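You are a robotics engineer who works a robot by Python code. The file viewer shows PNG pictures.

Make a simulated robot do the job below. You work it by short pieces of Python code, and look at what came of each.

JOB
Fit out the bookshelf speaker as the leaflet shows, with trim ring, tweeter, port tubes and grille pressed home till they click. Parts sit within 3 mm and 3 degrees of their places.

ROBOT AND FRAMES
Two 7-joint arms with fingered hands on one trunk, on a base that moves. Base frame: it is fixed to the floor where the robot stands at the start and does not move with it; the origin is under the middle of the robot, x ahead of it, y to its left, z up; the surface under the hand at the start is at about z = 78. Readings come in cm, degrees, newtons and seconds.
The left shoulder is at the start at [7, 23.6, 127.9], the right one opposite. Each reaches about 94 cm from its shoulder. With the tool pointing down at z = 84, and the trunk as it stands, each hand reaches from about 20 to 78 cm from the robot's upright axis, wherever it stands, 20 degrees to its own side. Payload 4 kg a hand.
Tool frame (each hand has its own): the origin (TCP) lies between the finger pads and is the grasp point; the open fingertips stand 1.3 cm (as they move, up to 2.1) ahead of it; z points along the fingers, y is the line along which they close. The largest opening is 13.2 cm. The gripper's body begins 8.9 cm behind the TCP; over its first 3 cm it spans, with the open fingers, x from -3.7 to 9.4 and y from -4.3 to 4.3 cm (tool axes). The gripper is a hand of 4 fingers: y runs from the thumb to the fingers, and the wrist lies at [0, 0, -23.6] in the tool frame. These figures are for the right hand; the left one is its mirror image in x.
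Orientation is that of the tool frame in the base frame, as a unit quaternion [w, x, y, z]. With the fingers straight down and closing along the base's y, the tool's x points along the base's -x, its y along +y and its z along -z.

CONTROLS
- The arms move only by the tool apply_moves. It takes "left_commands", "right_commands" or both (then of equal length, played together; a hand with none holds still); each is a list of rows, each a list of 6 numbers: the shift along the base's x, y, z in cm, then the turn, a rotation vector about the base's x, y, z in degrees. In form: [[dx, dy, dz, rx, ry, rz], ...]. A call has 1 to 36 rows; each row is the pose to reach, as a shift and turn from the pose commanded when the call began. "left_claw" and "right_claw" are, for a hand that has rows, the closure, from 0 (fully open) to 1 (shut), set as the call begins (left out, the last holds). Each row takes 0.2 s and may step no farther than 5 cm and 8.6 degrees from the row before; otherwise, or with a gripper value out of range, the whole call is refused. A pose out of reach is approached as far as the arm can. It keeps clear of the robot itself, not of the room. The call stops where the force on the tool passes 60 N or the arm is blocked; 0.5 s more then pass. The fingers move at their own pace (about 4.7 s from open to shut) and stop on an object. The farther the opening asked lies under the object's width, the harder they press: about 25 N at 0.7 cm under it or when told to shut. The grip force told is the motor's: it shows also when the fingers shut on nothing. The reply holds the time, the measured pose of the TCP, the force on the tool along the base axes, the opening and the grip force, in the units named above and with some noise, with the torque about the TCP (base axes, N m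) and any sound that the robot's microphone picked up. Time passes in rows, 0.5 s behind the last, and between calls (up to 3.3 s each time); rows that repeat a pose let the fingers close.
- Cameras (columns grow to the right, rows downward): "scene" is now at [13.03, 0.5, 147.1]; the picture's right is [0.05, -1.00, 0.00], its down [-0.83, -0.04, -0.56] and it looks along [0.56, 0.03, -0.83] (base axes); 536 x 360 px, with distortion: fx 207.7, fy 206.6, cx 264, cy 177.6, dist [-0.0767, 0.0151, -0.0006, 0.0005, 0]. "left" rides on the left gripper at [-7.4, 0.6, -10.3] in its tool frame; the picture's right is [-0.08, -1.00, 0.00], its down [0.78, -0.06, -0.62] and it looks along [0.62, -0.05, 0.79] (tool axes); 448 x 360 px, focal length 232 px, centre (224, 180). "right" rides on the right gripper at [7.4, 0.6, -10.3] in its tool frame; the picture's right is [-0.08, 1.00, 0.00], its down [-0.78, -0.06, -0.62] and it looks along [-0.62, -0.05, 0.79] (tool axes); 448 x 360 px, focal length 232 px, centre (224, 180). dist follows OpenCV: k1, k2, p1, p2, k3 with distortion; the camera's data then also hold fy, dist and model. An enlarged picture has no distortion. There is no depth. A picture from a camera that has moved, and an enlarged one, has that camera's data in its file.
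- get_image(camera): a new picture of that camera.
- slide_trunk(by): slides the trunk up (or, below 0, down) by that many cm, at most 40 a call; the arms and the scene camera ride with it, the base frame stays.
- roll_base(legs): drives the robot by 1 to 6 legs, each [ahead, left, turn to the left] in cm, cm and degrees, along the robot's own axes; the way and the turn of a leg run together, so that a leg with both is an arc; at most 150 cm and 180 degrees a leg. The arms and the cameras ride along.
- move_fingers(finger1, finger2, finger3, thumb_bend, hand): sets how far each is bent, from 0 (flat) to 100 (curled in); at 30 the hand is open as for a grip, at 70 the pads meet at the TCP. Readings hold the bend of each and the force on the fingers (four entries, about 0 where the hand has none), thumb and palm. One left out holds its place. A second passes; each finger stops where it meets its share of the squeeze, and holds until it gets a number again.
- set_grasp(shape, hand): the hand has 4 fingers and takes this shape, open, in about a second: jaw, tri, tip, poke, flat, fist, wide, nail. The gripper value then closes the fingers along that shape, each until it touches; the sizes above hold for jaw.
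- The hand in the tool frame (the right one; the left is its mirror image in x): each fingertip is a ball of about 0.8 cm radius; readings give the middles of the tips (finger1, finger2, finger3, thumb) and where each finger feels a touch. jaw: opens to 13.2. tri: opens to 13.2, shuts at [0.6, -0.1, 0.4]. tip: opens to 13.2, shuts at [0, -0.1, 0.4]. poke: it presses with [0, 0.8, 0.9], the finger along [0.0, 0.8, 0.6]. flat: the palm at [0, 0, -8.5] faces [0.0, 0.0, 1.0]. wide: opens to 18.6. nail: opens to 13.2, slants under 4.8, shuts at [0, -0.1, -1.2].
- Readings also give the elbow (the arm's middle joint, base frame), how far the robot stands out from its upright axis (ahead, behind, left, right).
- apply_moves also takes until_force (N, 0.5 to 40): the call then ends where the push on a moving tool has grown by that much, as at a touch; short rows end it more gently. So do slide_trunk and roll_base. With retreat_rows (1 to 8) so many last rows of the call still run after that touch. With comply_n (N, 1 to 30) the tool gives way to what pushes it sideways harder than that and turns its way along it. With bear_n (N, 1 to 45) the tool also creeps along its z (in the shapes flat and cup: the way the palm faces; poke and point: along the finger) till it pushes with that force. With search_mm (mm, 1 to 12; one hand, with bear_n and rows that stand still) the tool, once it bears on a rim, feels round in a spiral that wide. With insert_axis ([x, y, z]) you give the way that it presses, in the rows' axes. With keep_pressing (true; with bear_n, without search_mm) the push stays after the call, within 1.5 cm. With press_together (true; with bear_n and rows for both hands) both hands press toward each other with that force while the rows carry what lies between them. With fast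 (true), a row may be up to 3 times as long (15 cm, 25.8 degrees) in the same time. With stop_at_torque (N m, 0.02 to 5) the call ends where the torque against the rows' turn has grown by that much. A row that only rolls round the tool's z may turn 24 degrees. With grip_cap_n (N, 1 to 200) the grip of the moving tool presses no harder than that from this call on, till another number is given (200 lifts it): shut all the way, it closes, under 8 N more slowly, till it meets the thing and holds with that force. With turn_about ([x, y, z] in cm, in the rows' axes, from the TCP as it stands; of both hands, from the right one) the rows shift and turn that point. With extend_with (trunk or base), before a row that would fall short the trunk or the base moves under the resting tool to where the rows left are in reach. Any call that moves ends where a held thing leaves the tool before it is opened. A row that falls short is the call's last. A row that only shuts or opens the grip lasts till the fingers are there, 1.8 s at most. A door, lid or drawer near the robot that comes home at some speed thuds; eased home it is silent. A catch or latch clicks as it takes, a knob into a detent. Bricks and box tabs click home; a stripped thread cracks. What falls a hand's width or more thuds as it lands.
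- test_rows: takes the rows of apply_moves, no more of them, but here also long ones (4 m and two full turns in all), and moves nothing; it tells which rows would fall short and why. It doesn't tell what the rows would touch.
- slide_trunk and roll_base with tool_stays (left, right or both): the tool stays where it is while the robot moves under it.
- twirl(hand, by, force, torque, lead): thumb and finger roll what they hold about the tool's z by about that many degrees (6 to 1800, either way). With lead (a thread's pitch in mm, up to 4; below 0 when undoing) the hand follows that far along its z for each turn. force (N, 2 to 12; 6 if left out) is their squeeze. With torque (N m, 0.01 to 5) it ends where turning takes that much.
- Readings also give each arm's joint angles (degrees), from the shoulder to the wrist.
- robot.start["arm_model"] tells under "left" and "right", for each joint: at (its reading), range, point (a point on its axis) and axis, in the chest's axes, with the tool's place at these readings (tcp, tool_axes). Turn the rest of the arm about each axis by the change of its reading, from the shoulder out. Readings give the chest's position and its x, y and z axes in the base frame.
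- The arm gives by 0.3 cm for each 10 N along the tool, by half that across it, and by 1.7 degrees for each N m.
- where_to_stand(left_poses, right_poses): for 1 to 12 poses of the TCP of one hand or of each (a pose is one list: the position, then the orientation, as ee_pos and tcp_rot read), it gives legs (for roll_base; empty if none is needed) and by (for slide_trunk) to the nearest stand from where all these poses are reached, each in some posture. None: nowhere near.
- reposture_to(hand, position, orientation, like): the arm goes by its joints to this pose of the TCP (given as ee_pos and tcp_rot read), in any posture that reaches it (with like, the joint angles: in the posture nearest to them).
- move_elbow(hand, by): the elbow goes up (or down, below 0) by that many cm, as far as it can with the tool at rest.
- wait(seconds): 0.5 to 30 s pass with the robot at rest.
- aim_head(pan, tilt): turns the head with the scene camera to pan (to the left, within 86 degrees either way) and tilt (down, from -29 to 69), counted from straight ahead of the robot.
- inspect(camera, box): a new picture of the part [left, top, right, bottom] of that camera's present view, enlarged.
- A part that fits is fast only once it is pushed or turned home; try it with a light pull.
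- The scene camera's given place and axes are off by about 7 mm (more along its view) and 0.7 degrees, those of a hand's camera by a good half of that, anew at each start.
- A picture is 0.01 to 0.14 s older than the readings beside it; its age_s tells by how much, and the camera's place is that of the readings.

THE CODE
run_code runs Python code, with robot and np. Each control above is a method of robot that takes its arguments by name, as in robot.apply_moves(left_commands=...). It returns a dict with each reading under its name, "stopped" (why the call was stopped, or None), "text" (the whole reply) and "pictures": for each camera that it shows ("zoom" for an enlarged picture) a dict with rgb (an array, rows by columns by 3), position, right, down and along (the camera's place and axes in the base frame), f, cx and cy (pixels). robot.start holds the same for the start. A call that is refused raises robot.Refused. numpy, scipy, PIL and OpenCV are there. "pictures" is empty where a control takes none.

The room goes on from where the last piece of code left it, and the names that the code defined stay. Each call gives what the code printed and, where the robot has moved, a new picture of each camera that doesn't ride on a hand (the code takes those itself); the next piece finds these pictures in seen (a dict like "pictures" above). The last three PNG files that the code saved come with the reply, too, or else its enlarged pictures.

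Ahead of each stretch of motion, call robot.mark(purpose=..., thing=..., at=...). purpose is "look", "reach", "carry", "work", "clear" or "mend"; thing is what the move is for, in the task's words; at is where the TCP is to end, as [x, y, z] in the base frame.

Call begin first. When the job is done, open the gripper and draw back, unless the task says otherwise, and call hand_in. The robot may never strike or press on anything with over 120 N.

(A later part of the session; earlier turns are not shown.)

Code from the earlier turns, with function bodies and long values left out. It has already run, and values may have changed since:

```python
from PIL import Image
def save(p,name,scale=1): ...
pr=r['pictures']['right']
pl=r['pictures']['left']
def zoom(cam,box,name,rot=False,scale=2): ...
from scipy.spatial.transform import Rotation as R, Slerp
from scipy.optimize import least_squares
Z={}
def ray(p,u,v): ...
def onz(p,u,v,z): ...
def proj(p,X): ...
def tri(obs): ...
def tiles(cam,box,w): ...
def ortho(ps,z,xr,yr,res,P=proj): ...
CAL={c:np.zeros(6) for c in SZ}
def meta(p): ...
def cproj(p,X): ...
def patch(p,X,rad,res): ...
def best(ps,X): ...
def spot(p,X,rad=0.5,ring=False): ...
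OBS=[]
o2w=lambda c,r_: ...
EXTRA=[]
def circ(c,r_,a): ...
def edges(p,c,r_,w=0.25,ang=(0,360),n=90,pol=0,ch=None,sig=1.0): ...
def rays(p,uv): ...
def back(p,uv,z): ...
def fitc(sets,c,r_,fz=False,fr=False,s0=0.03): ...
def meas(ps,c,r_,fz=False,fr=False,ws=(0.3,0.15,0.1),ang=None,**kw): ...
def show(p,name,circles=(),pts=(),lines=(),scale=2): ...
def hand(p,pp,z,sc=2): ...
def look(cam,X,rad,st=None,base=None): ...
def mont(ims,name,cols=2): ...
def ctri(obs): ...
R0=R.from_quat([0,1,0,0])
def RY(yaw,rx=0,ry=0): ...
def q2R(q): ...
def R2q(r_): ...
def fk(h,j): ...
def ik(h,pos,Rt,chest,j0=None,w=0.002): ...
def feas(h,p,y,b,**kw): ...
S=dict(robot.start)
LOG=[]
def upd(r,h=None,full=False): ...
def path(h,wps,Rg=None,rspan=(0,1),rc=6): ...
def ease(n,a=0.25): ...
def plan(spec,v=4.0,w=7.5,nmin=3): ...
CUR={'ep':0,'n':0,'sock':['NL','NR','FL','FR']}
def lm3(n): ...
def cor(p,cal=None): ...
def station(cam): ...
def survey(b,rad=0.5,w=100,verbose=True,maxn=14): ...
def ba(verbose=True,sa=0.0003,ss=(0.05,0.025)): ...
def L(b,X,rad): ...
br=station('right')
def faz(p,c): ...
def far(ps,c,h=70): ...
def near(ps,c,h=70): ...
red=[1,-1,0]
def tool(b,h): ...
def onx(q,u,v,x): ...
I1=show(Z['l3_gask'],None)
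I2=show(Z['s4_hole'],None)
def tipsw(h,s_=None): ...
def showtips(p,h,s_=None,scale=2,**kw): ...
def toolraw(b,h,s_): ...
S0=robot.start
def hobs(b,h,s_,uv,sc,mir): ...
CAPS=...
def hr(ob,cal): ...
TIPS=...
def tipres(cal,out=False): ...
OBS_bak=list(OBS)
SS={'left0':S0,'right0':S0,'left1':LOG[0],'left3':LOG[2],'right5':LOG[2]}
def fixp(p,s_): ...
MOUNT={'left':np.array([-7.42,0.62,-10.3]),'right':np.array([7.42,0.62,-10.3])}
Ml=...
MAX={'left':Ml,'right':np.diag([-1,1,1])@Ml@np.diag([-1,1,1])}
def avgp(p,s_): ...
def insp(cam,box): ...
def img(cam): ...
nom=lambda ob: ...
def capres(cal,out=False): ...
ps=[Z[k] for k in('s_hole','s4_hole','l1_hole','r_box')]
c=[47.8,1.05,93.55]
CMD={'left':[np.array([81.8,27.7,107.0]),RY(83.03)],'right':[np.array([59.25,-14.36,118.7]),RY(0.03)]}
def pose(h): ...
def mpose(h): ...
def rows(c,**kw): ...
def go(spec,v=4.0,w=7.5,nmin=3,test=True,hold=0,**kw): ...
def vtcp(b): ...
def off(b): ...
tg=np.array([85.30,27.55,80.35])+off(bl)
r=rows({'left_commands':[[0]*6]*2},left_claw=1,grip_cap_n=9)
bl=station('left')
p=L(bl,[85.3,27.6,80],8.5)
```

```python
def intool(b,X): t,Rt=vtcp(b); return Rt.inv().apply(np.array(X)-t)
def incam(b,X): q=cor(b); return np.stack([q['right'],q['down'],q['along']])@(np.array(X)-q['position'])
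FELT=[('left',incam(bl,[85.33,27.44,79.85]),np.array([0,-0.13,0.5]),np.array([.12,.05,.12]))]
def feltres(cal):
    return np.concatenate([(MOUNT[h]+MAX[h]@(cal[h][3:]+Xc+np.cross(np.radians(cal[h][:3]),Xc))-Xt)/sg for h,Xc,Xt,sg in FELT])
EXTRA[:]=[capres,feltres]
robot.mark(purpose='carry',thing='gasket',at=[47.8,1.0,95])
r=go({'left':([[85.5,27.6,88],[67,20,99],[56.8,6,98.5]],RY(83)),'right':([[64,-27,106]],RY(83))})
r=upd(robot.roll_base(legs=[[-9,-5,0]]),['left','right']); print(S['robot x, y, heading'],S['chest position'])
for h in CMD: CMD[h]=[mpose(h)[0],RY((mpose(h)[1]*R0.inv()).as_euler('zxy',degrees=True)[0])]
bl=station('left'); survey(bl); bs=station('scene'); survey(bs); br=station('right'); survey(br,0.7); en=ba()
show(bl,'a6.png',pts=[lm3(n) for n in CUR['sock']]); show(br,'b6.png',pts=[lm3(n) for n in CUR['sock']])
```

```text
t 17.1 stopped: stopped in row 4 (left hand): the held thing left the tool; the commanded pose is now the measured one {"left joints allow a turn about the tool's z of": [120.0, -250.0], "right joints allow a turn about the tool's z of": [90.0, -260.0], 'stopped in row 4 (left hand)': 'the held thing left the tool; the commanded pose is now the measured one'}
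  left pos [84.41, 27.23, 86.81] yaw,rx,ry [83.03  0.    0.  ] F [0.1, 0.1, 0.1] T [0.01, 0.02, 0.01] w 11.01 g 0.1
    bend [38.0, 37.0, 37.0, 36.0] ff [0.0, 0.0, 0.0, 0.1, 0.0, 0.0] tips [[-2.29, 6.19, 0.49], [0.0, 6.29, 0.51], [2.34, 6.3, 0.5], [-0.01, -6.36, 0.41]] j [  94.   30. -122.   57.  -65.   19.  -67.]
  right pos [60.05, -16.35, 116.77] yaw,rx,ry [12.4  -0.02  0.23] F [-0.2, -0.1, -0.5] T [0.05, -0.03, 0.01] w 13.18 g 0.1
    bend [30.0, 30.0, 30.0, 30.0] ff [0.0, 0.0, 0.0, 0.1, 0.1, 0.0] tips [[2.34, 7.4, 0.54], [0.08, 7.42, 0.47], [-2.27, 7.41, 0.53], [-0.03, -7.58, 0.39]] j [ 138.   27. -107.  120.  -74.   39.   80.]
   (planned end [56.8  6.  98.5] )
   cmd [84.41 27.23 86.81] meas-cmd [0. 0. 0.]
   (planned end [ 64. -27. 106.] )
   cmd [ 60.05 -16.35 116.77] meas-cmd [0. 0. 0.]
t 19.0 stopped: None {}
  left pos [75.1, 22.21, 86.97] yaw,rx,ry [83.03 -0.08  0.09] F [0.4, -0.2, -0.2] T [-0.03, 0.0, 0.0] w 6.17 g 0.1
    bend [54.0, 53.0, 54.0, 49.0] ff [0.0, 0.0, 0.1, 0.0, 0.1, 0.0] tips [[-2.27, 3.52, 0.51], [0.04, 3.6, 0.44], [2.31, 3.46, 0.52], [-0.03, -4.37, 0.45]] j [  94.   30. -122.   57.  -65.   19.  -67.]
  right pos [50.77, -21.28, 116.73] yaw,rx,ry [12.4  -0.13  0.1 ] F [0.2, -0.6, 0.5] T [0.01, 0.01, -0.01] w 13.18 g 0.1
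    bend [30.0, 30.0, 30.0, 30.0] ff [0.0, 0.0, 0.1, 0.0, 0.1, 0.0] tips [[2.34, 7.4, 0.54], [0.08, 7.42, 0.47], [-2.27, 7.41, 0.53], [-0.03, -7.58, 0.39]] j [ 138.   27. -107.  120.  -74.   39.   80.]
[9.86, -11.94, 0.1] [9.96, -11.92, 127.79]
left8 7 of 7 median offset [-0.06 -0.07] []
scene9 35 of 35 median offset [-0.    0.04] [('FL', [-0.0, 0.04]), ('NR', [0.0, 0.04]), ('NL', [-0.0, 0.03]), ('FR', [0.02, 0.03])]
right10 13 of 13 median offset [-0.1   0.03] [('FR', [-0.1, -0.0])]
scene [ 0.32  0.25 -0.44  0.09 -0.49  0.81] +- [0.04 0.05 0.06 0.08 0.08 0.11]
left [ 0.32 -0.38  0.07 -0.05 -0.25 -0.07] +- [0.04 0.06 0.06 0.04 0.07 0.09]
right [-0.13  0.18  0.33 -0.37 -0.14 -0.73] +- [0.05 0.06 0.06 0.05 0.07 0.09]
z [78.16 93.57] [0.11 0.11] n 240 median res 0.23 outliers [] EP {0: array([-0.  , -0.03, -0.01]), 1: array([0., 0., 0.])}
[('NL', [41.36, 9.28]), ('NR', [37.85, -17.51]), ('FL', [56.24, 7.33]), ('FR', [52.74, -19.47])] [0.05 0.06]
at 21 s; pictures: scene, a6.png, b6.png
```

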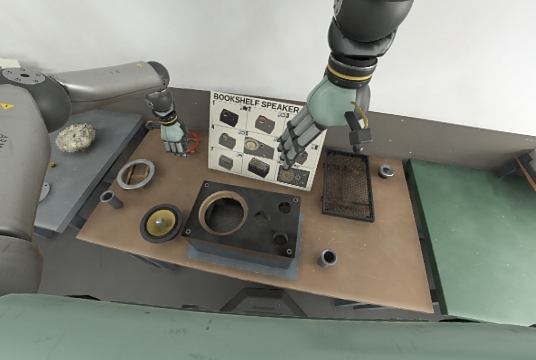

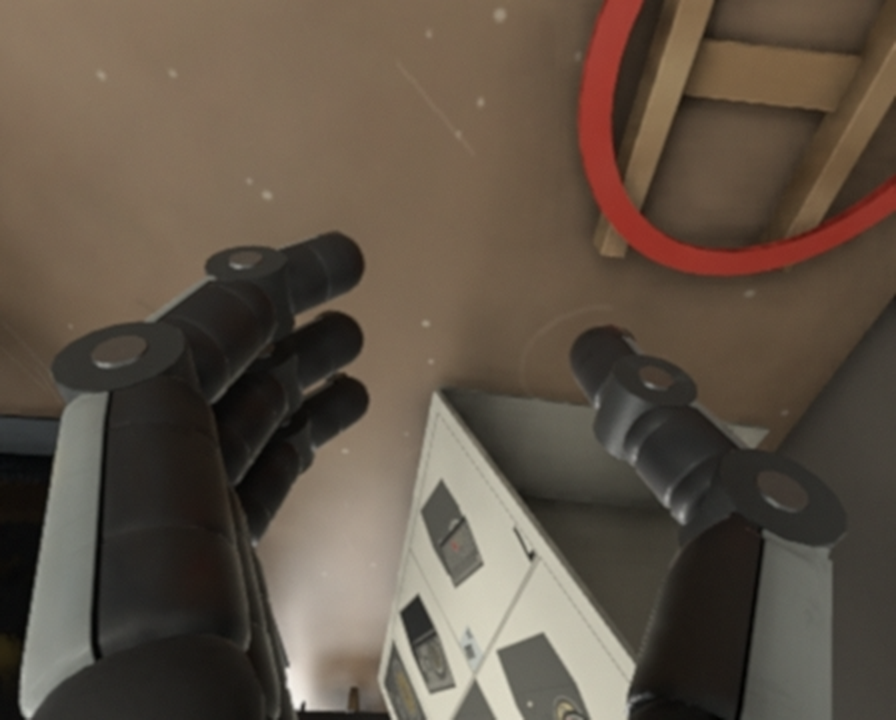

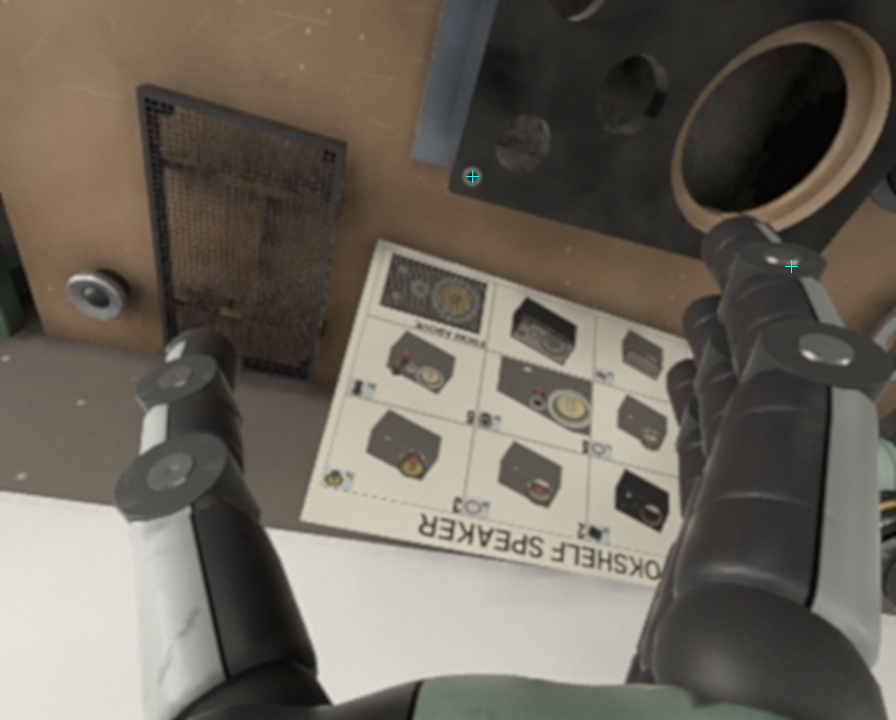

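```python
class Stop(Exception): pass
def chk(r):
    if r['stopped']: raise Stop(r['stopped'])
    return r
p=L(bl,[85.3,25,80],8); 
print(meas([p],[85.3,27.5,79.9],6.765,fr=True,ang=[(170,300)],pol=-1,ch=red,ws=(0.8,0.3,0.1)))
I1=show(p,None,circles=[([85.34,27.55,79.92],6.765)])
def toolcam(b):
    h=b['cam']; q=dict(b); q['position']=MOUNT[h]+MAX[h]@CAL[h][3:]; q['right'],q['down'],q['along']=(MAX[h]@R.from_rotvec(np.radians(CAL[h][:3])).as_matrix()).T; return q
q=toolcam(bl)
print('bend54/49',[onx(q,u/2,v/2,x) for u,v,x in((656,378,-0.96),(783,490,-1.11),(246,260,-3.12),(119,352,-3.22))],S['left_fingertips'])
print('bend30',[onx(q,u/2,v/2,x) for u,v,x in((757,384,-0.96),(775,487,-1.11),(113,262,-3.12),(66,364,-3.22))])
print('bend0',[onx(q,u/2,v/2,x) for u,v,x in((897,438,-0.96),(868,528,-1.11))])
p2=L(bl,tipsw('left').mean(0),6); p3=L(bs,tipsw('left').mean(0)+[0,0,2],9)
mont([I1,showtips(p2,'left'),showtips(p3,'left',scale=1.67)],'a7.png')
```

```text
(array([86.21, 27.59, 80.14]), 6.765, (0.007, 90, 90))
bend54/49 [array([-0.96, -4.71, -1.75]), array([-1.11, -5.85, -4.98]), array([-3.12,  4.58, -1.38]), array([-3.22,  5.24, -4.75])] [[-2.27, 3.52, 0.51], [0.04, 3.6, 0.44], [2.31, 3.46, 0.52], [-0.03, -4.37, 0.45]]
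bend30 [array([-0.96, -7.17, -1.75]), array([-1.11, -5.73, -4.92]), array([-3.12,  6.99, -1.84]), array([-3.22,  5.78, -5.09])]
bend0 [array([-0.96, -9.42, -3.32]), array([-1.11, -6.92, -5.69])]
at 21 s; pictures: a7.png
```

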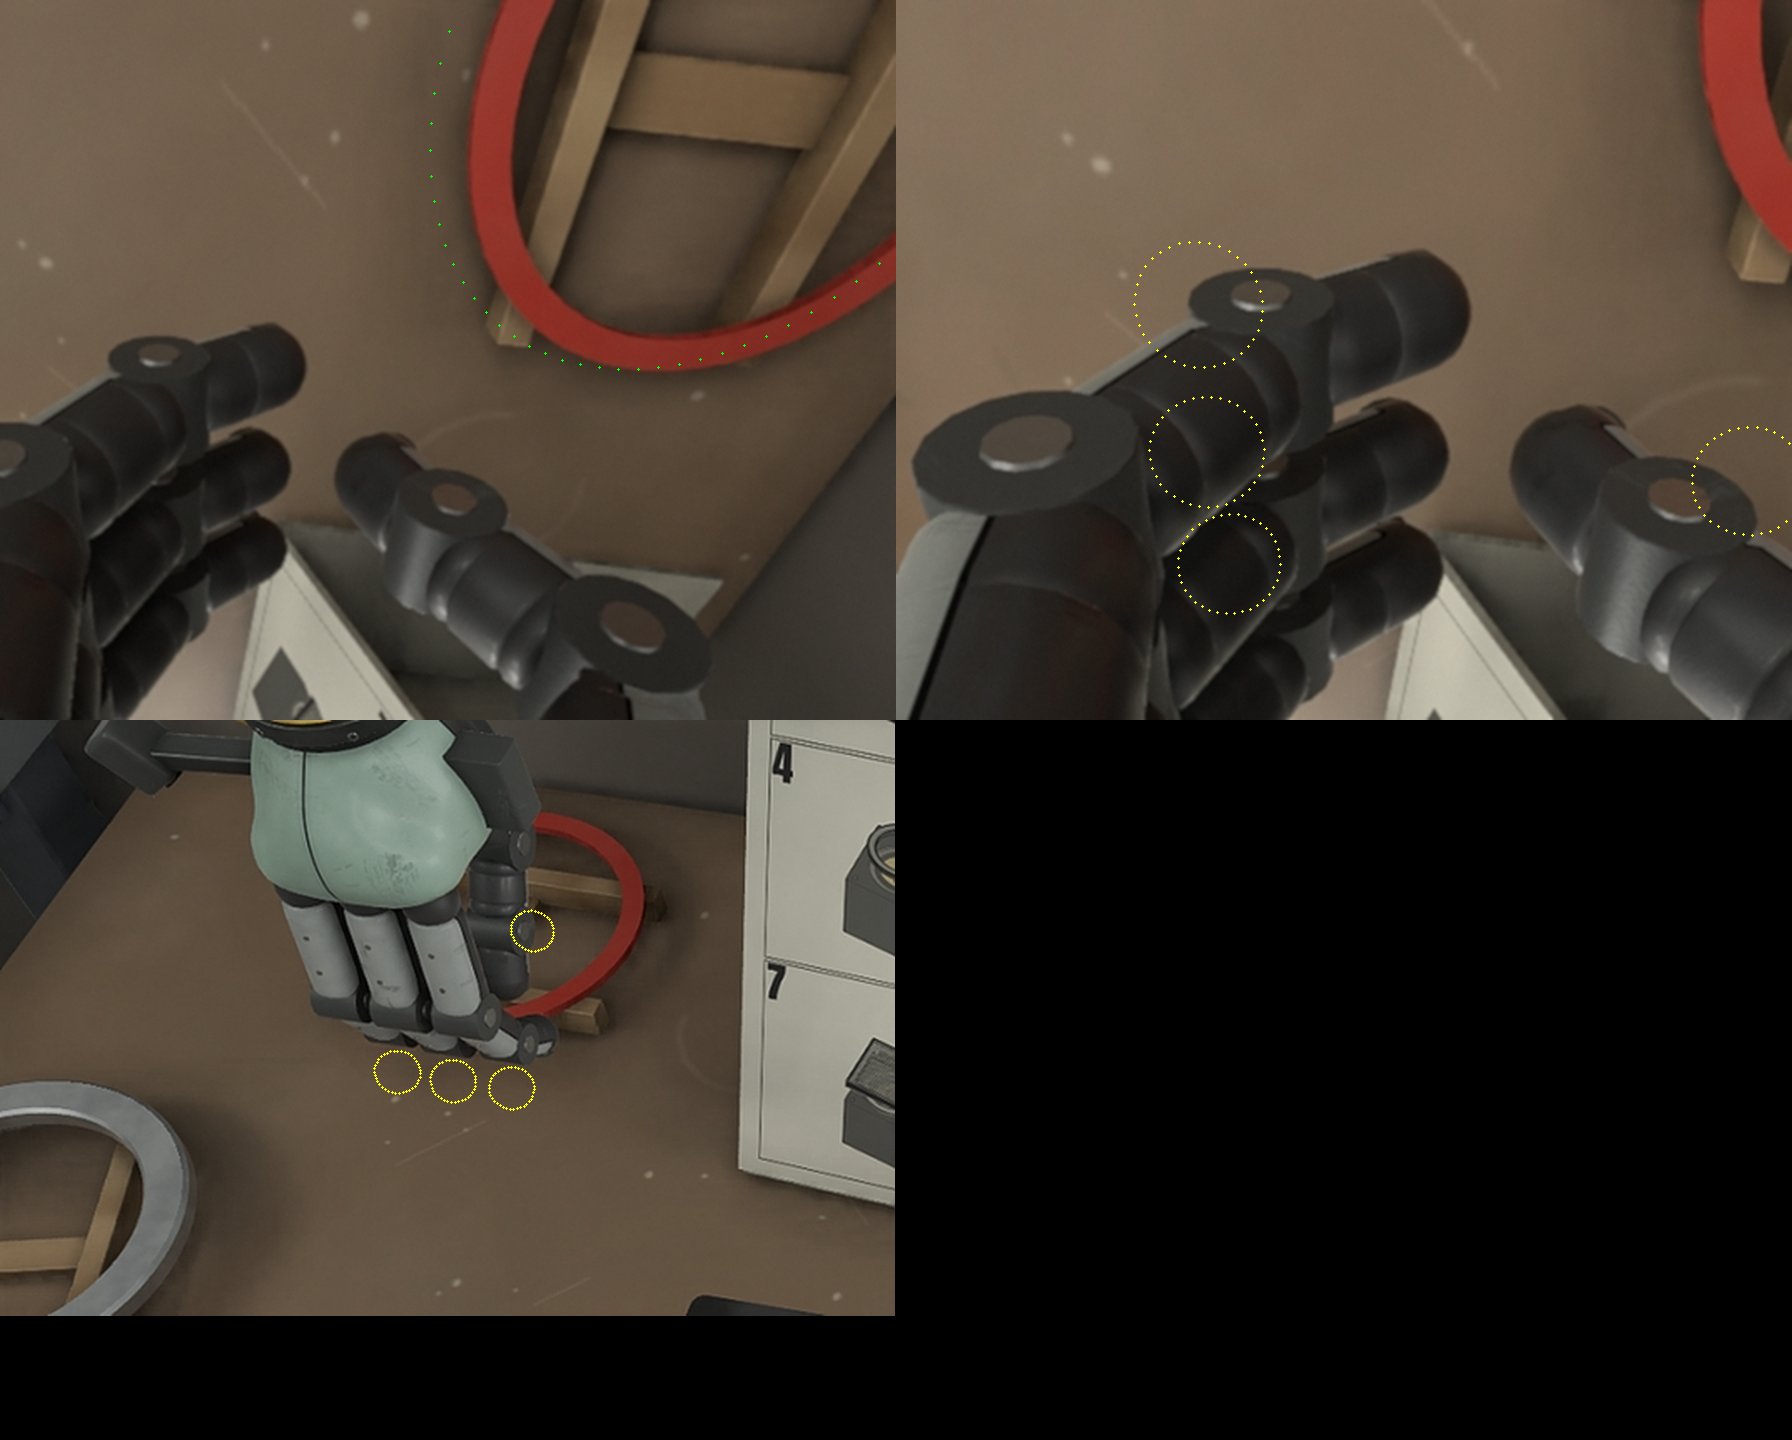

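```python
robot.mark(purpose='mend',thing='gasket',at=[86.2,27.6,79.6])
chk(go({'left':([[76.4,22.6,85]],RY(83)),'right':([[54,-32,107]],RY(83))},left_claw=0.2))
chk(upd(robot.roll_base(legs=[[9.5,5,0]]),['left','right'])); print(S['robot x, y, heading'],S['chest position'])
def resync():
    for h in CMD: CMD[h]=[mpose(h)[0],RY((mpose(h)[1]*R0.inv()).as_euler('zxy',degrees=True)[0])]
resync()
bl=station('left'); survey(bl); br=station('right'); survey(br,0.7); en=ba()
p=L(bl,[86.2,27.6,80],8.5)
cg=meas([p],[86.2,27.6,79.9],6.765,fr=True,ang=[(200,340)],pol=-1,ch=red); print(cg,vtcp(bl)[0])
print(meas([p],cg[0],5.75,fr=True,ang=[(30,150)],pol=1,ch=red))
Image.fromarray(showtips(p,'left',circles=[cg[:2]])).save('a8.png'); show(br,'b8.png',pts=[lm3(n) for n in CUR['sock']])
```

```text
t 24.6 stopped: None {"left joints allow a turn about the tool's z of": [110.0, -270.0], "right joints allow a turn about the tool's z of": [170.0, -170.0]}
  left pos [76.36, 22.86, 84.81] yaw,rx,ry [83.03 -0.08  0.09] F [-0.2, 0.5, -0.5] T [0.0, -0.01, 0.03] w 15.05 g 0.1
    bend [23.0, 22.0, 22.0, 13.0] ff [0.0, 0.0, 0.0, 0.0, 0.1, 0.0] tips [[-2.27, 8.2, 0.01], [0.03, 8.11, -0.01], [2.21, 8.18, 0.06], [0.01, -8.39, -0.16]] j [  91.   26. -124.   48.  -63.   22.  -70.]
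  right pos [53.84, -32.04, 107.19] yaw,rx,ry [82.78 -0.01 -0.16] F [0.1, 0.8, -0.8] T [-0.03, -0.03, 0.03] w 13.18 g 0.0
    bend [30.0, 30.0, 30.0, 30.0] ff [0.0, 0.0, 0.0, 0.0, 0.0, 0.1] tips [[2.34, 7.4, 0.54], [0.08, 7.42, 0.47], [-2.27, 7.41, 0.53], [-0.03, -7.58, 0.39]] j [ 136.   39. -127.  125.  -66.   25.   -3.]
   cmd [76.4 22.6 85. ] meas-cmd [-0.04  0.26 -0.19]
   cmd [ 54. -32. 107.] meas-cmd [-0.16 -0.04  0.19]
t 26.5 stopped: None {}
  left pos [85.85, 28.03, 84.97] yaw,rx,ry [83.19 -0.15  0.17] F [-0.2, 0.2, -0.9] T [0.0, 0.0, -0.03] w 15.05 g 0.1
    bend [23.0, 22.0, 22.0, 13.0] ff [0.0, 0.1, 0.0, 0.0, 0.1, 0.0] tips [[-2.27, 8.2, 0.01], [0.03, 8.11, -0.01], [2.37, 8.34, 0.02], [0.01, -8.39, -0.16]] j [  91.   26. -124.   49.  -63.   22.  -70.]
  right pos [63.45, -26.82, 107.1] yaw,rx,ry [83.11  0.08 -0.09] F [-0.3, 0.5, 0.2] T [-0.04, 0.01, 0.0] w 13.18 g 0.0
    bend [30.0, 30.0, 30.0, 30.0] ff [0.0, 0.1, 0.1, 0.0, 0.1, 0.2] tips [[2.34, 7.4, 0.54], [0.08, 7.42, 0.47], [-2.27, 7.41, 0.53], [-0.03, -7.58, 0.39]] j [ 136.   39. -127.  125.  -66.   25.   -3.]
[18.94, -6.45, 0.0] [19.64, -6.72, 127.8]
left11 4 of 4 median offset [-0.19 -0.06] []
right12 19 of 19 median offset [-0.04  0.21] [('FL', [-0.08, 0.14]), ('FR', [-0.06, 0.05])]
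scene [ 0.31  0.23 -0.43  0.11 -0.49  0.81] +- [0.04 0.05 0.05 0.07 0.08 0.11]
left [ 0.32 -0.39  0.06 -0.04 -0.24 -0.06] +- [0.04 0.06 0.05 0.04 0.07 0.09]
right [-0.09  0.19  0.34 -0.38 -0.13 -0.73] +- [0.04 0.05 0.05 0.04 0.07 0.09]
z [78.18 93.58] [0.11 0.11] n 263 median res 0.23 outliers [] EP {0: array([-0.01, -0.03, -0.01]), 1: array([0., 0., 0.])}
[('NL', [41.34, 9.27]), ('NR', [37.83, -17.51]), ('FL', [56.22, 7.32]), ('FR', [52.72, -19.46])] [0.05 0.05]
(array([86.3 , 27.44, 80.  ]), 6.765, (0.003, 90, 90)) [85.87 28.09 84.91]
(array([86.28, 27.48, 80.04]), 5.75, (0.004, 90, 90))
at 27 s; pictures: scene, a8.png, b8.png
```

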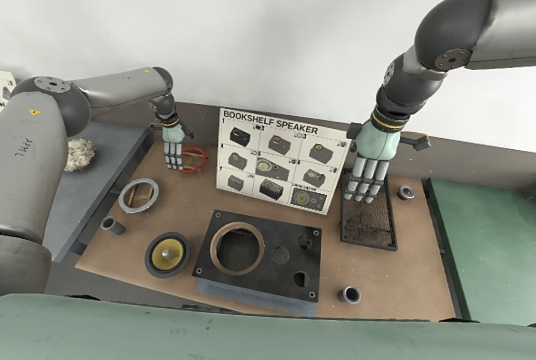

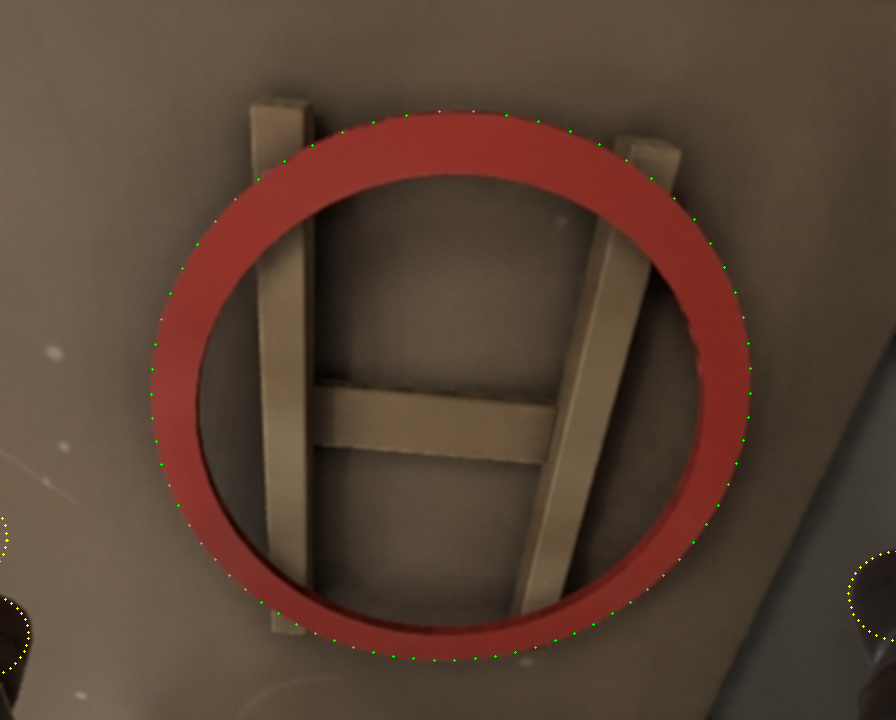

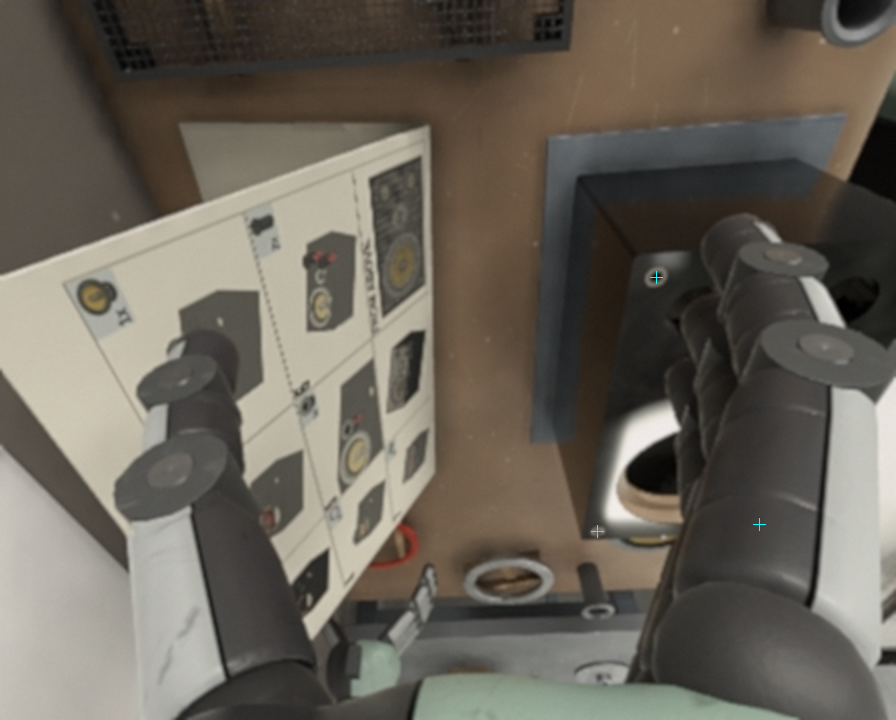

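```python
tg=np.array([86.18,27.46,79.6])+off(bl)
r=go({'left':([tg+[0,0,2],tg],RY(83))},v=1.2,until_force=4)
r=rows({'left_commands':[[0]*6]*3},left_claw=1,grip_cap_n=5)
def ringpose(b,r_o=6.765,r_i=5.75,z0=0.0,ch=(1,-1,0),name=None):
    t,Rt=vtcp(b); c=t+Rt.apply([0,-0.1,z0]); p=L(b,c,8.8); az=faz(p,c)
    a=meas([p],c,r_o,fr=True,ang=[(az-50,az+50)],pol=-1,ch=ch,ws=(0.6,0.3,0.1)); bb=meas([p],c,r_i,fr=True,ang=[(az+135,az+225)],pol=1,ch=ch,ws=(0.5,0.3,0.1))
    e1=edges(p,a[0],r_o,0.15,(az-55,az+55),pol=-1,ch=ch); e2=edges(p,bb[0],r_i,0.15,(az+135,az+225),pol=1,ch=ch); e3=edges(p,bb[0],r_o,0.2,(az+120,az+240),pol=-1,ch=ch)
    rs=[(rays(p,e1),r_o),(rays(p,e2),r_i),(rays(p,e3),r_o)]
    def f(x):
        n=np.array([x[3],x[4],1.]); return np.concatenate([np.linalg.norm(o+d*(((x[:3]-o)@n)/(d@n))[:,None]-x[:3],axis=1)-rr_ for (o,d),rr_ in rs])
    s_=least_squares(f,np.r_[a[0],0,0],loss='cauchy',f_scale=0.03); x=s_.x
    print('ring world',x[:3],'normal tilt x,y deg',np.degrees(x[3:]),'in tool',intool(b,x[:3]),'res',np.median(abs(s_.fun)).round(3))
    if name: Image.fromarray(showtips(p,b['cam'],circles=[(x[:3],r_o)])).save(name)
    return x,p
bl=station('left'); x,p=ringpose(bl,z0=-0.3,name='a9.png')
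```

```text
t 29.1 stopped: None {"left joints allow a turn about the tool's z of": [110.0, -270.0]}
  left pos [86.17, 27.27, 79.6] yaw,rx,ry [83.19 -0.09 -0.08] F [0.7, -0.8, 0.0] T [0.0, -0.01, -0.03] w 15.05 g 0.1
    bend [23.0, 22.0, 22.0, 13.0] ff [0.0, 0.1, 0.0, 0.0, 0.1, 0.1] tips [[-2.27, 8.2, 0.01], [0.03, 8.11, -0.01], [2.37, 8.34, 0.02], [0.01, -8.39, -0.16]] j [  84.   21. -126.   39.  -59.   25.  -71.]
   cmd [86.16 27.4  79.66] meas-cmd [ 0.01 -0.13 -0.06]
t 31.1 stopped: None {'left_mean force': [-0.03, 0.04, 0.36], 'left_touch': [[-2.11, 6.19, -0.13], [-0.05, 6.44, -0.21], [2.1, 6.17, -0.04], [0.1, -6.81, -0.11]], 'right_mean force': [-0.07, -0.07, 0.04], "left joints allow a turn about the tool's z of": [110.0, -270.0]}
  left pos [86.18, 27.32, 79.61] yaw,rx,ry [83.19 -0.16  0.01] F [1.0, 0.4, 1.5] T [0.01, -0.04, 0.02] w 12.74 g 4.8
    bend [33.0, 31.0, 34.0, 30.0] ff [1.7, 2.4, 1.9, 0.0, 5.9, 0.0] tips [[-2.25, 6.86, 0.53], [0.0, 7.28, 0.49], [2.32, 6.84, 0.46], [0.03, -7.8, 0.17]] j [  84.   21. -126.   39.  -59.   24.  -71.]
   cmd [86.16 27.4  79.66] meas-cmd [ 0.02 -0.08 -0.05]
ring world [86.47 27.43 79.91] normal tilt x,y deg [0.62 0.31] in tool [-0.05 -0.25 -0.31] res 0.008
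at 31 s; pictures: scene, a9.png
```

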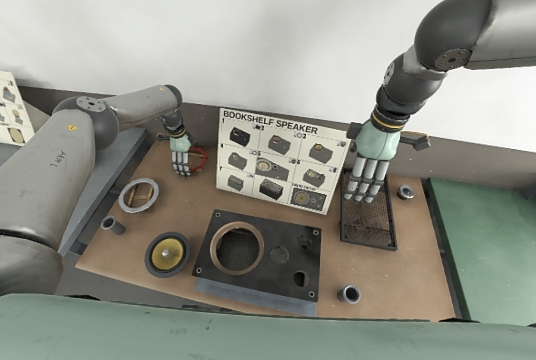

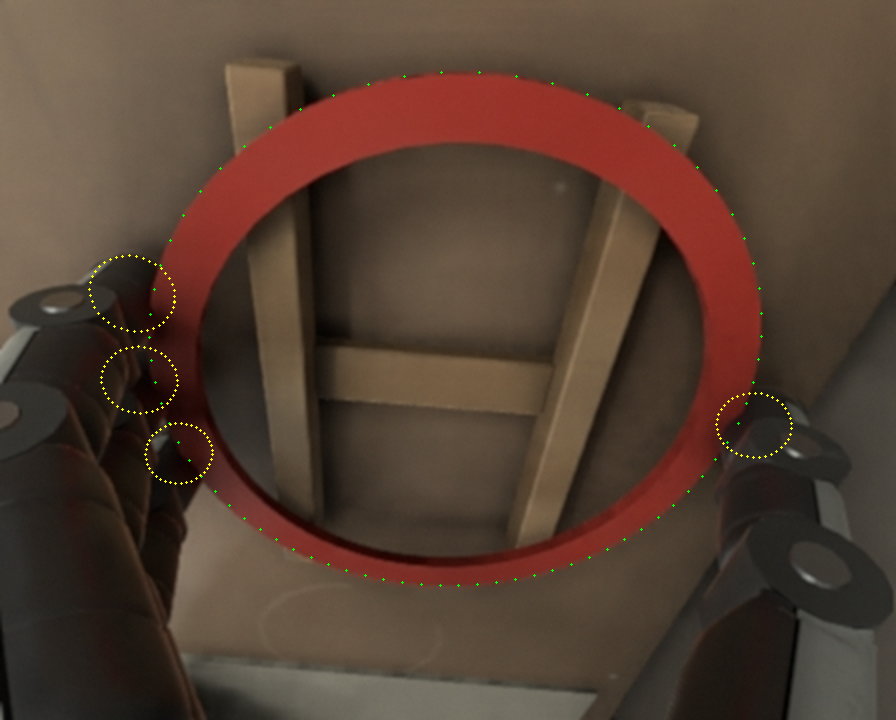

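```python
robot.mark(purpose='carry',thing='gasket',at=[47.8,1.0,95])
r=go({'left':([CMD['left'][0]+[0,0,2.0]],None)},v=0.8)
bl=station('left'); x,p=ringpose(bl,z0=-0.2,name='a10.png')
```

```text
t 32.2 stopped: None {'left_touch': [[-2.02, 6.13, -0.11], [-0.04, 6.56, -0.22], [2.08, 6.2, -0.01], [0.13, -6.83, -0.05]], "left joints allow a turn about the tool's z of": [110.0, -280.0]}
  left pos [86.21, 27.45, 81.62] yaw,rx,ry [83.19 -0.08  0.09] F [0.1, 0.3, 0.4] T [-0.01, 0.0, -0.01] w 12.78 g 5.2
    bend [33.0, 31.0, 34.0, 30.0] ff [1.8, 2.6, 1.6, 0.1, 5.7, 0.1] tips [[-2.25, 6.86, 0.53], [0.0, 7.28, 0.49], [2.32, 6.84, 0.46], [-0.04, -7.82, 0.35]] j [  86.   23. -125.   42.  -61.   24.  -70.]
   cmd [86.16 27.4  81.66] meas-cmd [ 0.05  0.05 -0.04]
ring world [86.54 27.46 81.88] normal tilt x,y deg [0.86 0.14] in tool [-0.05 -0.24 -0.27] res 0.011
at 32 s; pictures: scene, a10.png
```

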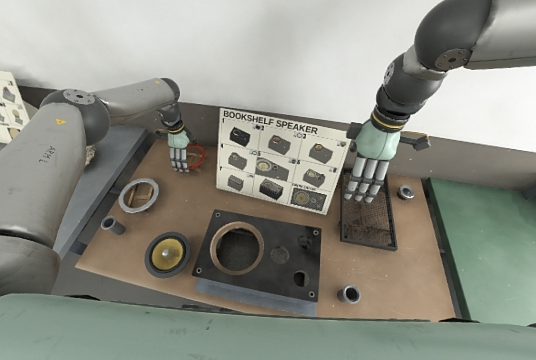

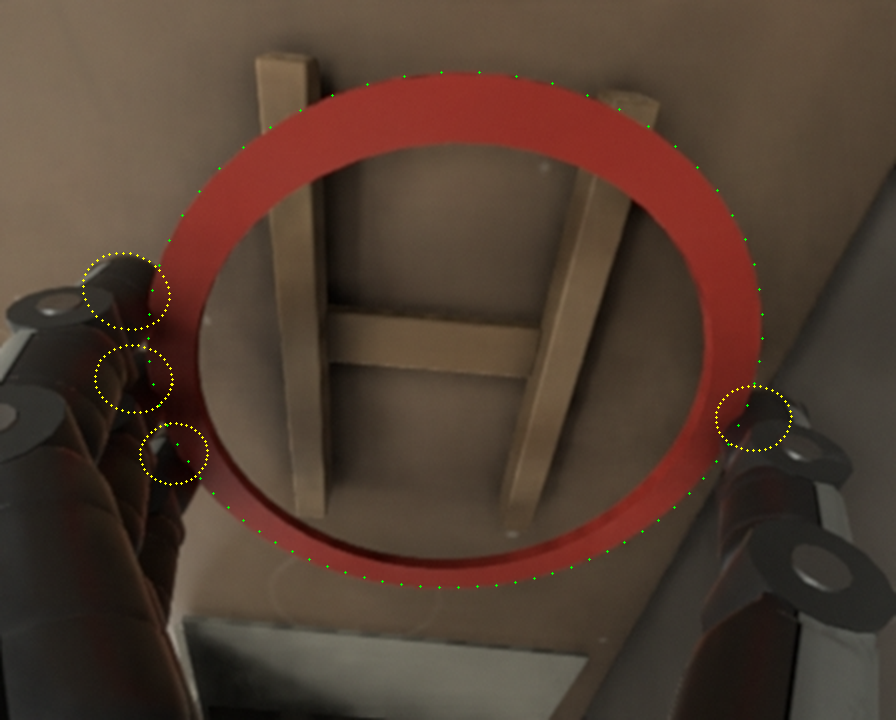

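```python
bl=station('left'); x,p=ringpose(bl,z0=-0.2)
```

```text
ring world [86.54 27.46 81.88] normal tilt x,y deg [0.84 0.14] in tool [-0.05 -0.24 -0.27] res 0.011
at 32 s; pictures: 277_zoom.png
```

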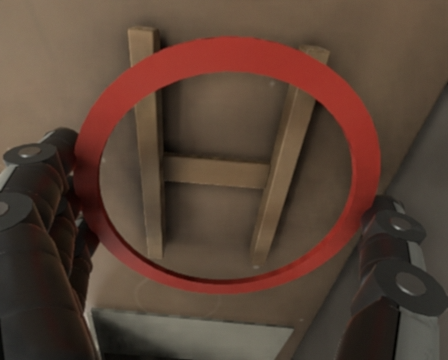

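```python
chk(go({'left':([[86,27.4,88],[67,20,98.5],[57.1,6,98]],None)},v=3.2))
bl=station('left'); x,p=ringpose(bl,z0=-0.2)
if intool(bl,x[:3])[2]>0.05: raise Stop('creep')
chk(upd(robot.roll_base(legs=[[-9.5,-5,0]]),['left','right'])); print(S['robot x, y, heading'],S['chest position'])
resync()
bl=station('left'); survey(bl); bs=station('scene'); survey(bs); br=station('right'); survey(br,0.7); en=ba()
x,p=ringpose(bl,z0=-0.2,name='a11.png'); show(br,'b11.png',pts=[lm3(n) for n in CUR['sock']])
```

```text
t 37.0 stopped: None {'left_touch': [[-2.03, 6.22, -0.14], [-0.03, 6.47, -0.26], [2.07, 6.11, 0.0], [0.13, -7.07, -0.04]], "left joints allow a turn about the tool's z of": [170.0, -170.0]}
  left pos [57.14, 6.11, 97.88] yaw,rx,ry [83.19 -0.08  0.09] F [-0.3, 0.4, 0.5] T [-0.01, 0.01, -0.02] w 12.72 g 4.8
    bend [34.0, 31.0, 34.0, 30.0] ff [1.8, 1.9, 2.3, 0.0, 6.0, 0.0] tips [[-2.31, 6.72, 0.59], [0.02, 7.19, 0.47], [2.34, 6.68, 0.43], [0.0, -7.83, 0.22]] j [ 111.   33. -111.  133.  -71.    7.    1.]
   cmd [57.1  6.  98. ] meas-cmd [ 0.04  0.11 -0.12]
ring world [57.39  6.11 98.15] normal tilt x,y deg [1.3  0.51] in tool [-0.05 -0.28 -0.28] res 0.009
t 38.8 stopped: None {'left_touch': [[-2.15, 6.28, -0.07], [0.02, 6.52, -0.23], [2.11, 6.04, -0.01], [-0.04, -6.97, -0.01]]}
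  left pos [47.48, 0.79, 97.89] yaw,rx,ry [83.11  0.08 -0.09] F [0.5, -0.6, -0.4] T [0.01, -0.05, 0.02] w 12.72 g 5.1
    bend [34.0, 31.0, 34.0, 30.0] ff [1.8, 1.9, 2.4, 0.1, 6.0, 0.0] tips [[-2.31, 6.72, 0.59], [0.02, 7.19, 0.47], [2.34, 6.68, 0.43], [0.0, -7.83, 0.22]] j [ 111.   33. -111.  132.  -71.    7.    1.]
  right pos [53.67, -32.12, 107.23] yaw,rx,ry [82.78  0.24 -0.1 ] F [0.5, 0.4, 0.5] T [0.01, 0.01, 0.01] w 13.18 g 0.0
    bend [30.0, 30.0, 30.0, 30.0] ff [0.1, 0.1, 0.1, 0.0, 0.1, 0.0] tips [[2.34, 7.4, 0.54], [0.08, 7.42, 0.47], [-2.27, 7.41, 0.53], [-0.03, -7.58, 0.39]] j [ 136.   39. -127.  124.  -66.   25.   -3.]
[9.72, -11.6, 0.4] [9.79, -12.18, 127.87]
left17 5 of 5 median offset [0.   0.17] [('FR', [0.0, 0.19]), ('NR', [0.09, 0.17]), ('FL', [-0.02, 0.04])]
scene18 29 of 29 median offset [0.02 0.02] [('NR', [0.04, 0.03]), ('NL', [0.02, 0.03]), ('FR', [0.02, 0.02])]
right19 23 of 23 median offset [0.06 0.01] [('NL', [0.09, 0.05]), ('FR', [0.06, 0.08])]
scene [ 0.32  0.23 -0.42  0.08 -0.48  0.84] +- [0.03 0.04 0.05 0.06 0.07 0.11]
left [ 0.33 -0.37  0.07 -0.06 -0.24 -0.06] +- [0.03 0.05 0.05 0.04 0.07 0.08]
right [-0.11  0.19  0.34 -0.36 -0.14 -0.72] +- [0.03 0.04 0.04 0.04 0.07 0.09]
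z [78.19 93.59] [0.11 0.11] n 320 median res 0.24 outliers [] EP {0: array([ 0.  , -0.03, -0.01]), 1: array([0., 0., 0.])}
[('NL', [41.36, 9.29]), ('NR', [37.85, -17.47]), ('FL', [56.23, 7.34]), ('FR', [52.72, -19.43])] [0.04 0.04]
ring world [47.69  0.78 98.33] normal tilt x,y deg [1.11 0.25] in tool [-0.05 -0.27 -0.33] res 0.007
at 39 s; pictures: scene, a11.png, b11.png
```

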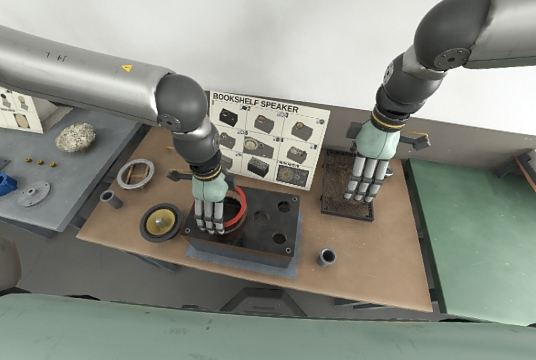

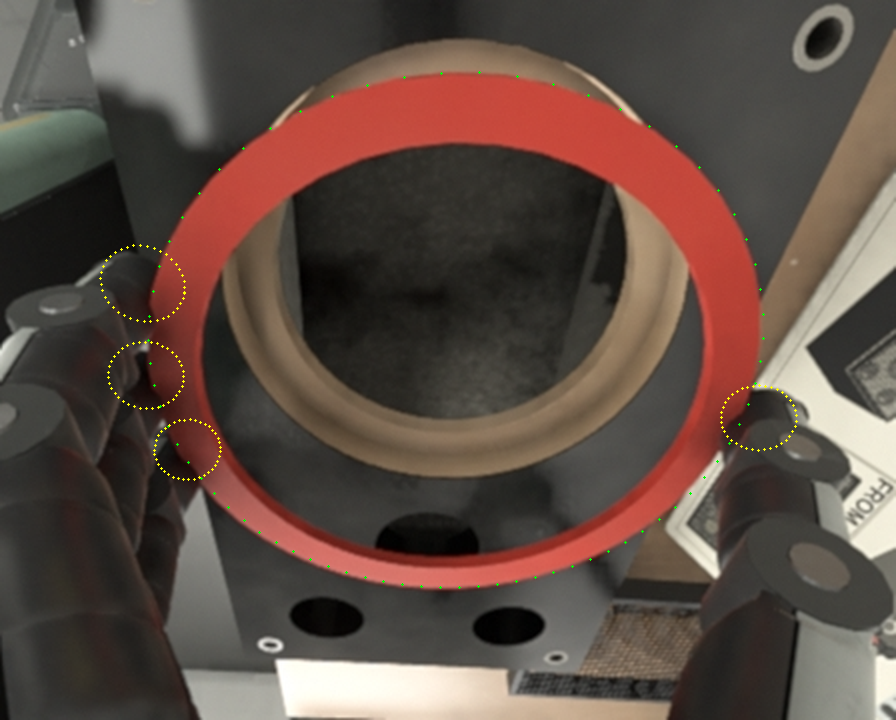

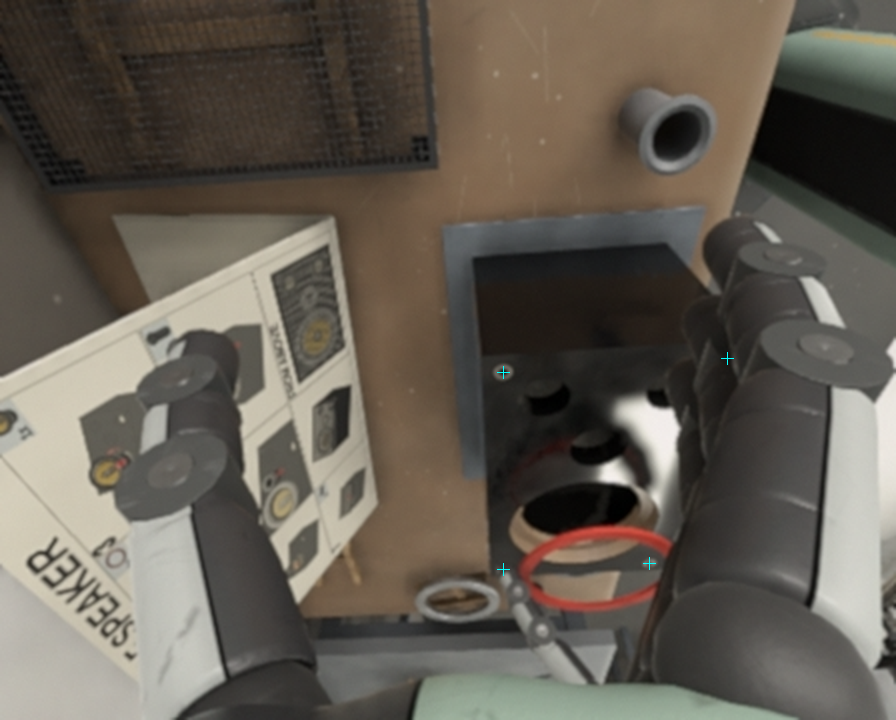

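```python
tan=[1,0,-1]
def holepose(p,c0,spans=((200,340),)):
    c=np.array(c0,float)
    for w in (0.3,0.12):
        e=np.concatenate([edges(p,c,6.83,w,sp,pol=-1,ch=tan) for sp in spans]); c,r_,q=fitc([(p,e)],c,6.83,fz=True)
    return c,r_,q
H0=holepose(p,[47.8,0.9,93.53],((185,345),(62,104))); print(H0)
ps=[Z[k] for k in('s_hole','s4_hole','l1_hole','r_box')]; c=[47.8,0.9,93.55]
print('recess near',*meas(ps,c,6.85,pol=-1,ch=tan,ang=near(ps,c,80)))
pS=L(bs,x[:3],8); pR=L(br,x[:3],8)
print('gasket other cams',meas([pS],x[:3],6.765,fz=True,fr=True,ang=[(250,350)],pol=-1,ch=red),meas([pR],x[:3],6.765,fz=True,fr=True,ang=[(20,150)],pol=-1,ch=red))
d=np.r_[H0[0][:2]-x[:2],0]; print('shift',d)
t=CMD['left'][0]+d; zoff=off(bl)[2]
r=go({'left':([[t[0],t[1],96.5+zoff],[t[0],t[1],94.4+zoff]],None)},v=0.6,until_force=2.5)
bl=station('left'); survey(bl); en=ba(False); x,p=ringpose(bl,z0=-0.2,name='a12.png'); print(vtcp(bl)[0])
```

```text
(array([47.83,  0.9 , 93.53]), np.float64(6.844004185741889), (0.006, 180, 180))
recess near [47.83  0.89 93.56] 6.85354909102115 (0.013, 339, 356)
gasket other cams (array([47.59,  0.75, 98.33]), 6.765, (0.01, 78, 82)) (array([47.46,  0.89, 98.33]), 6.765, (0.011, 77, 84))
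shift [0.14 0.12 0.  ]
t 41.1 stopped: stopped in row 8 (left hand): the force on the tool changed by as much as was asked; the commanded pose now lies on the row's line, as far along as the tool got {'left_touch': [[-2.01, 6.34, 0.21], [-0.03, 6.5, -0.19], [2.16, 6.21, 0.13], [0.04, -6.87, 0.02]], "left joints allow a turn about the tool's z of": [170.0, -170.0], 'stopped in row 8 (left hand)': "the force on the tool changed by as much as was asked; the commanded pose now lies on the row's line, as far along as the tool got"}
  left pos [47.64, 0.92, 94.65] yaw,rx,ry [82.94  0.01  0.16] F [0.7, -0.1, 0.4] T [0.0, 0.04, -0.01] w 12.74 g 4.6
    bend [33.0, 31.0, 34.0, 30.0] ff [2.1, 2.0, 2.3, 0.0, 5.6, 0.1] tips [[-2.31, 6.72, 0.59], [0.02, 7.19, 0.47], [2.3, 6.82, 0.46], [0.0, -7.83, 0.22]] j [ 107.   32. -113.  131.  -70.    2.   -1.]
   (planned end [47.62  0.91 94.28] )
   cmd [47.62  0.91 94.65] meas-cmd [0.02 0.01 0.  ]
left20 4 of 4 median offset [-0.05  0.04] [('NR', [-0.03, 0.08]), ('FL', [-0.1, 0.03]), ('FR', [-0.07, 0.04])]
ring world [47.95  0.9  95.02] normal tilt x,y deg [1.36 0.2 ] in tool [-0.06 -0.25 -0.33] res 0.007
[47.69  0.87 94.69]
at 41 s; pictures: scene, a12.png
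```

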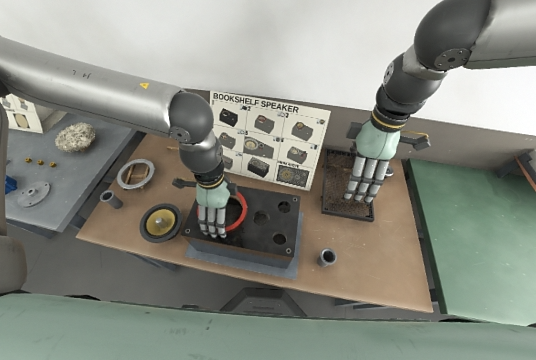

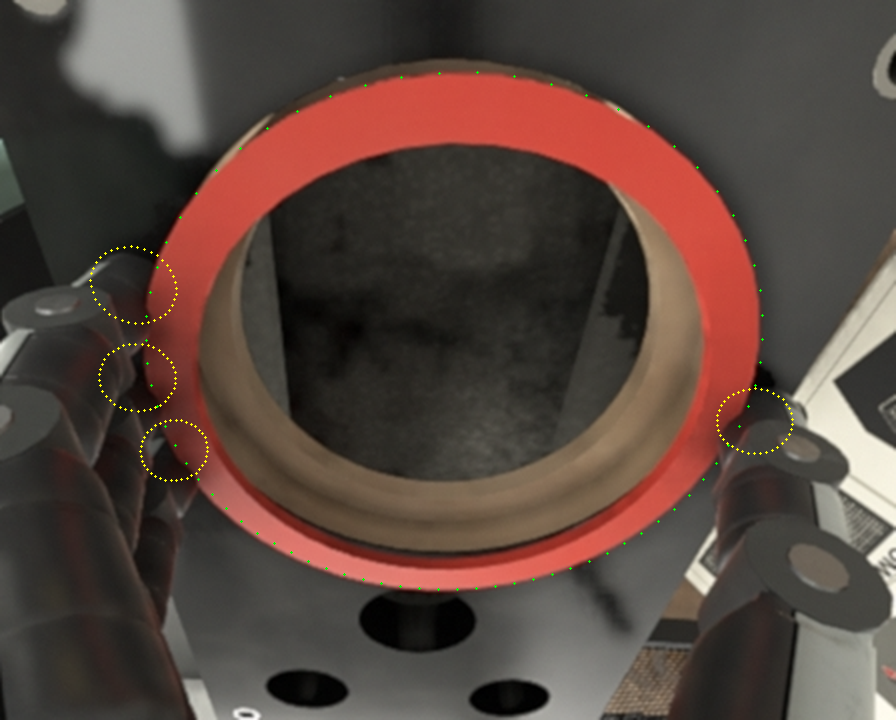

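```python
H0=holepose(p,[47.83,0.9,93.5],((235,292),(70,96))); print(H0)
e=edges(p,[47.83,0.9,91.75],5.72,0.3,(175,355),pol=1); print('inner hole',fitc([(p,e)],[47.83,0.9,91.75],5.72,fr=True))
pS=L(bs,[47.8,0.9,94.5],8.5); pR=L(br,[47.8,0.9,94.5],8.5)
print(pS['position'],bs['position'],pR['position'],br['position'])
bs=station('scene'); survey(bs); br=station('right'); survey(br); en=ba(False)
pS=L(bs,[47.8,0.9,94.5],8.5); pR=L(br,[47.8,0.9,94.5],8.5)
print('gasket',meas([pS],x[:3],6.765,fz=True,fr=True,ang=[(290,370)],pol=-1,ch=red),meas([pR],x[:3],6.765,fz=True,fr=True,ang=[(20,150)],pol=-1,ch=red))
print(meas([pS,pR,p],x[:3],6.765,ang=[(300,370),(20,150),(210,315)],pol=-1,ch=red))
mont([show(pS,None,circles=[(x[:3],6.765)],scale=1.67),show(pR,None,circles=[(x[:3],6.765)])],'a13.png')
```

```text
(array([47.89,  0.83, 93.5 ]), np.float64(6.735966034432925), (0.008, 69, 69))
inner hole (array([47.81,  0.87, 91.36]), 5.72, (0.006, 29, 29))
[ 22.6  -11.68 147.04] [ 22.46 -11.74 147.05] [ 52.28 -39.49 117.45] [ 52.17 -39.5  117.48]
scene21 26 of 26 median offset [0.   0.01] [('NR', [0.0, 0.01]), ('NL', [-0.0, 0.01]), ('FR', [-0.0, 0.0])]
right22 23 of 23 median offset [-0.04  0.03] [('NL', [-0.03, 0.12]), ('FR', [-0.01, 0.03])]
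gasket (array([47.83,  0.88, 95.02]), 6.765, (0.004, 53, 56)) (array([47.66,  0.95, 95.02]), 6.765, (0.021, 64, 82))
(array([47.73,  0.92, 94.98]), np.float64(6.869093333156765), (0.017, 194, 223))
at 41 s; pictures: a13.png
```

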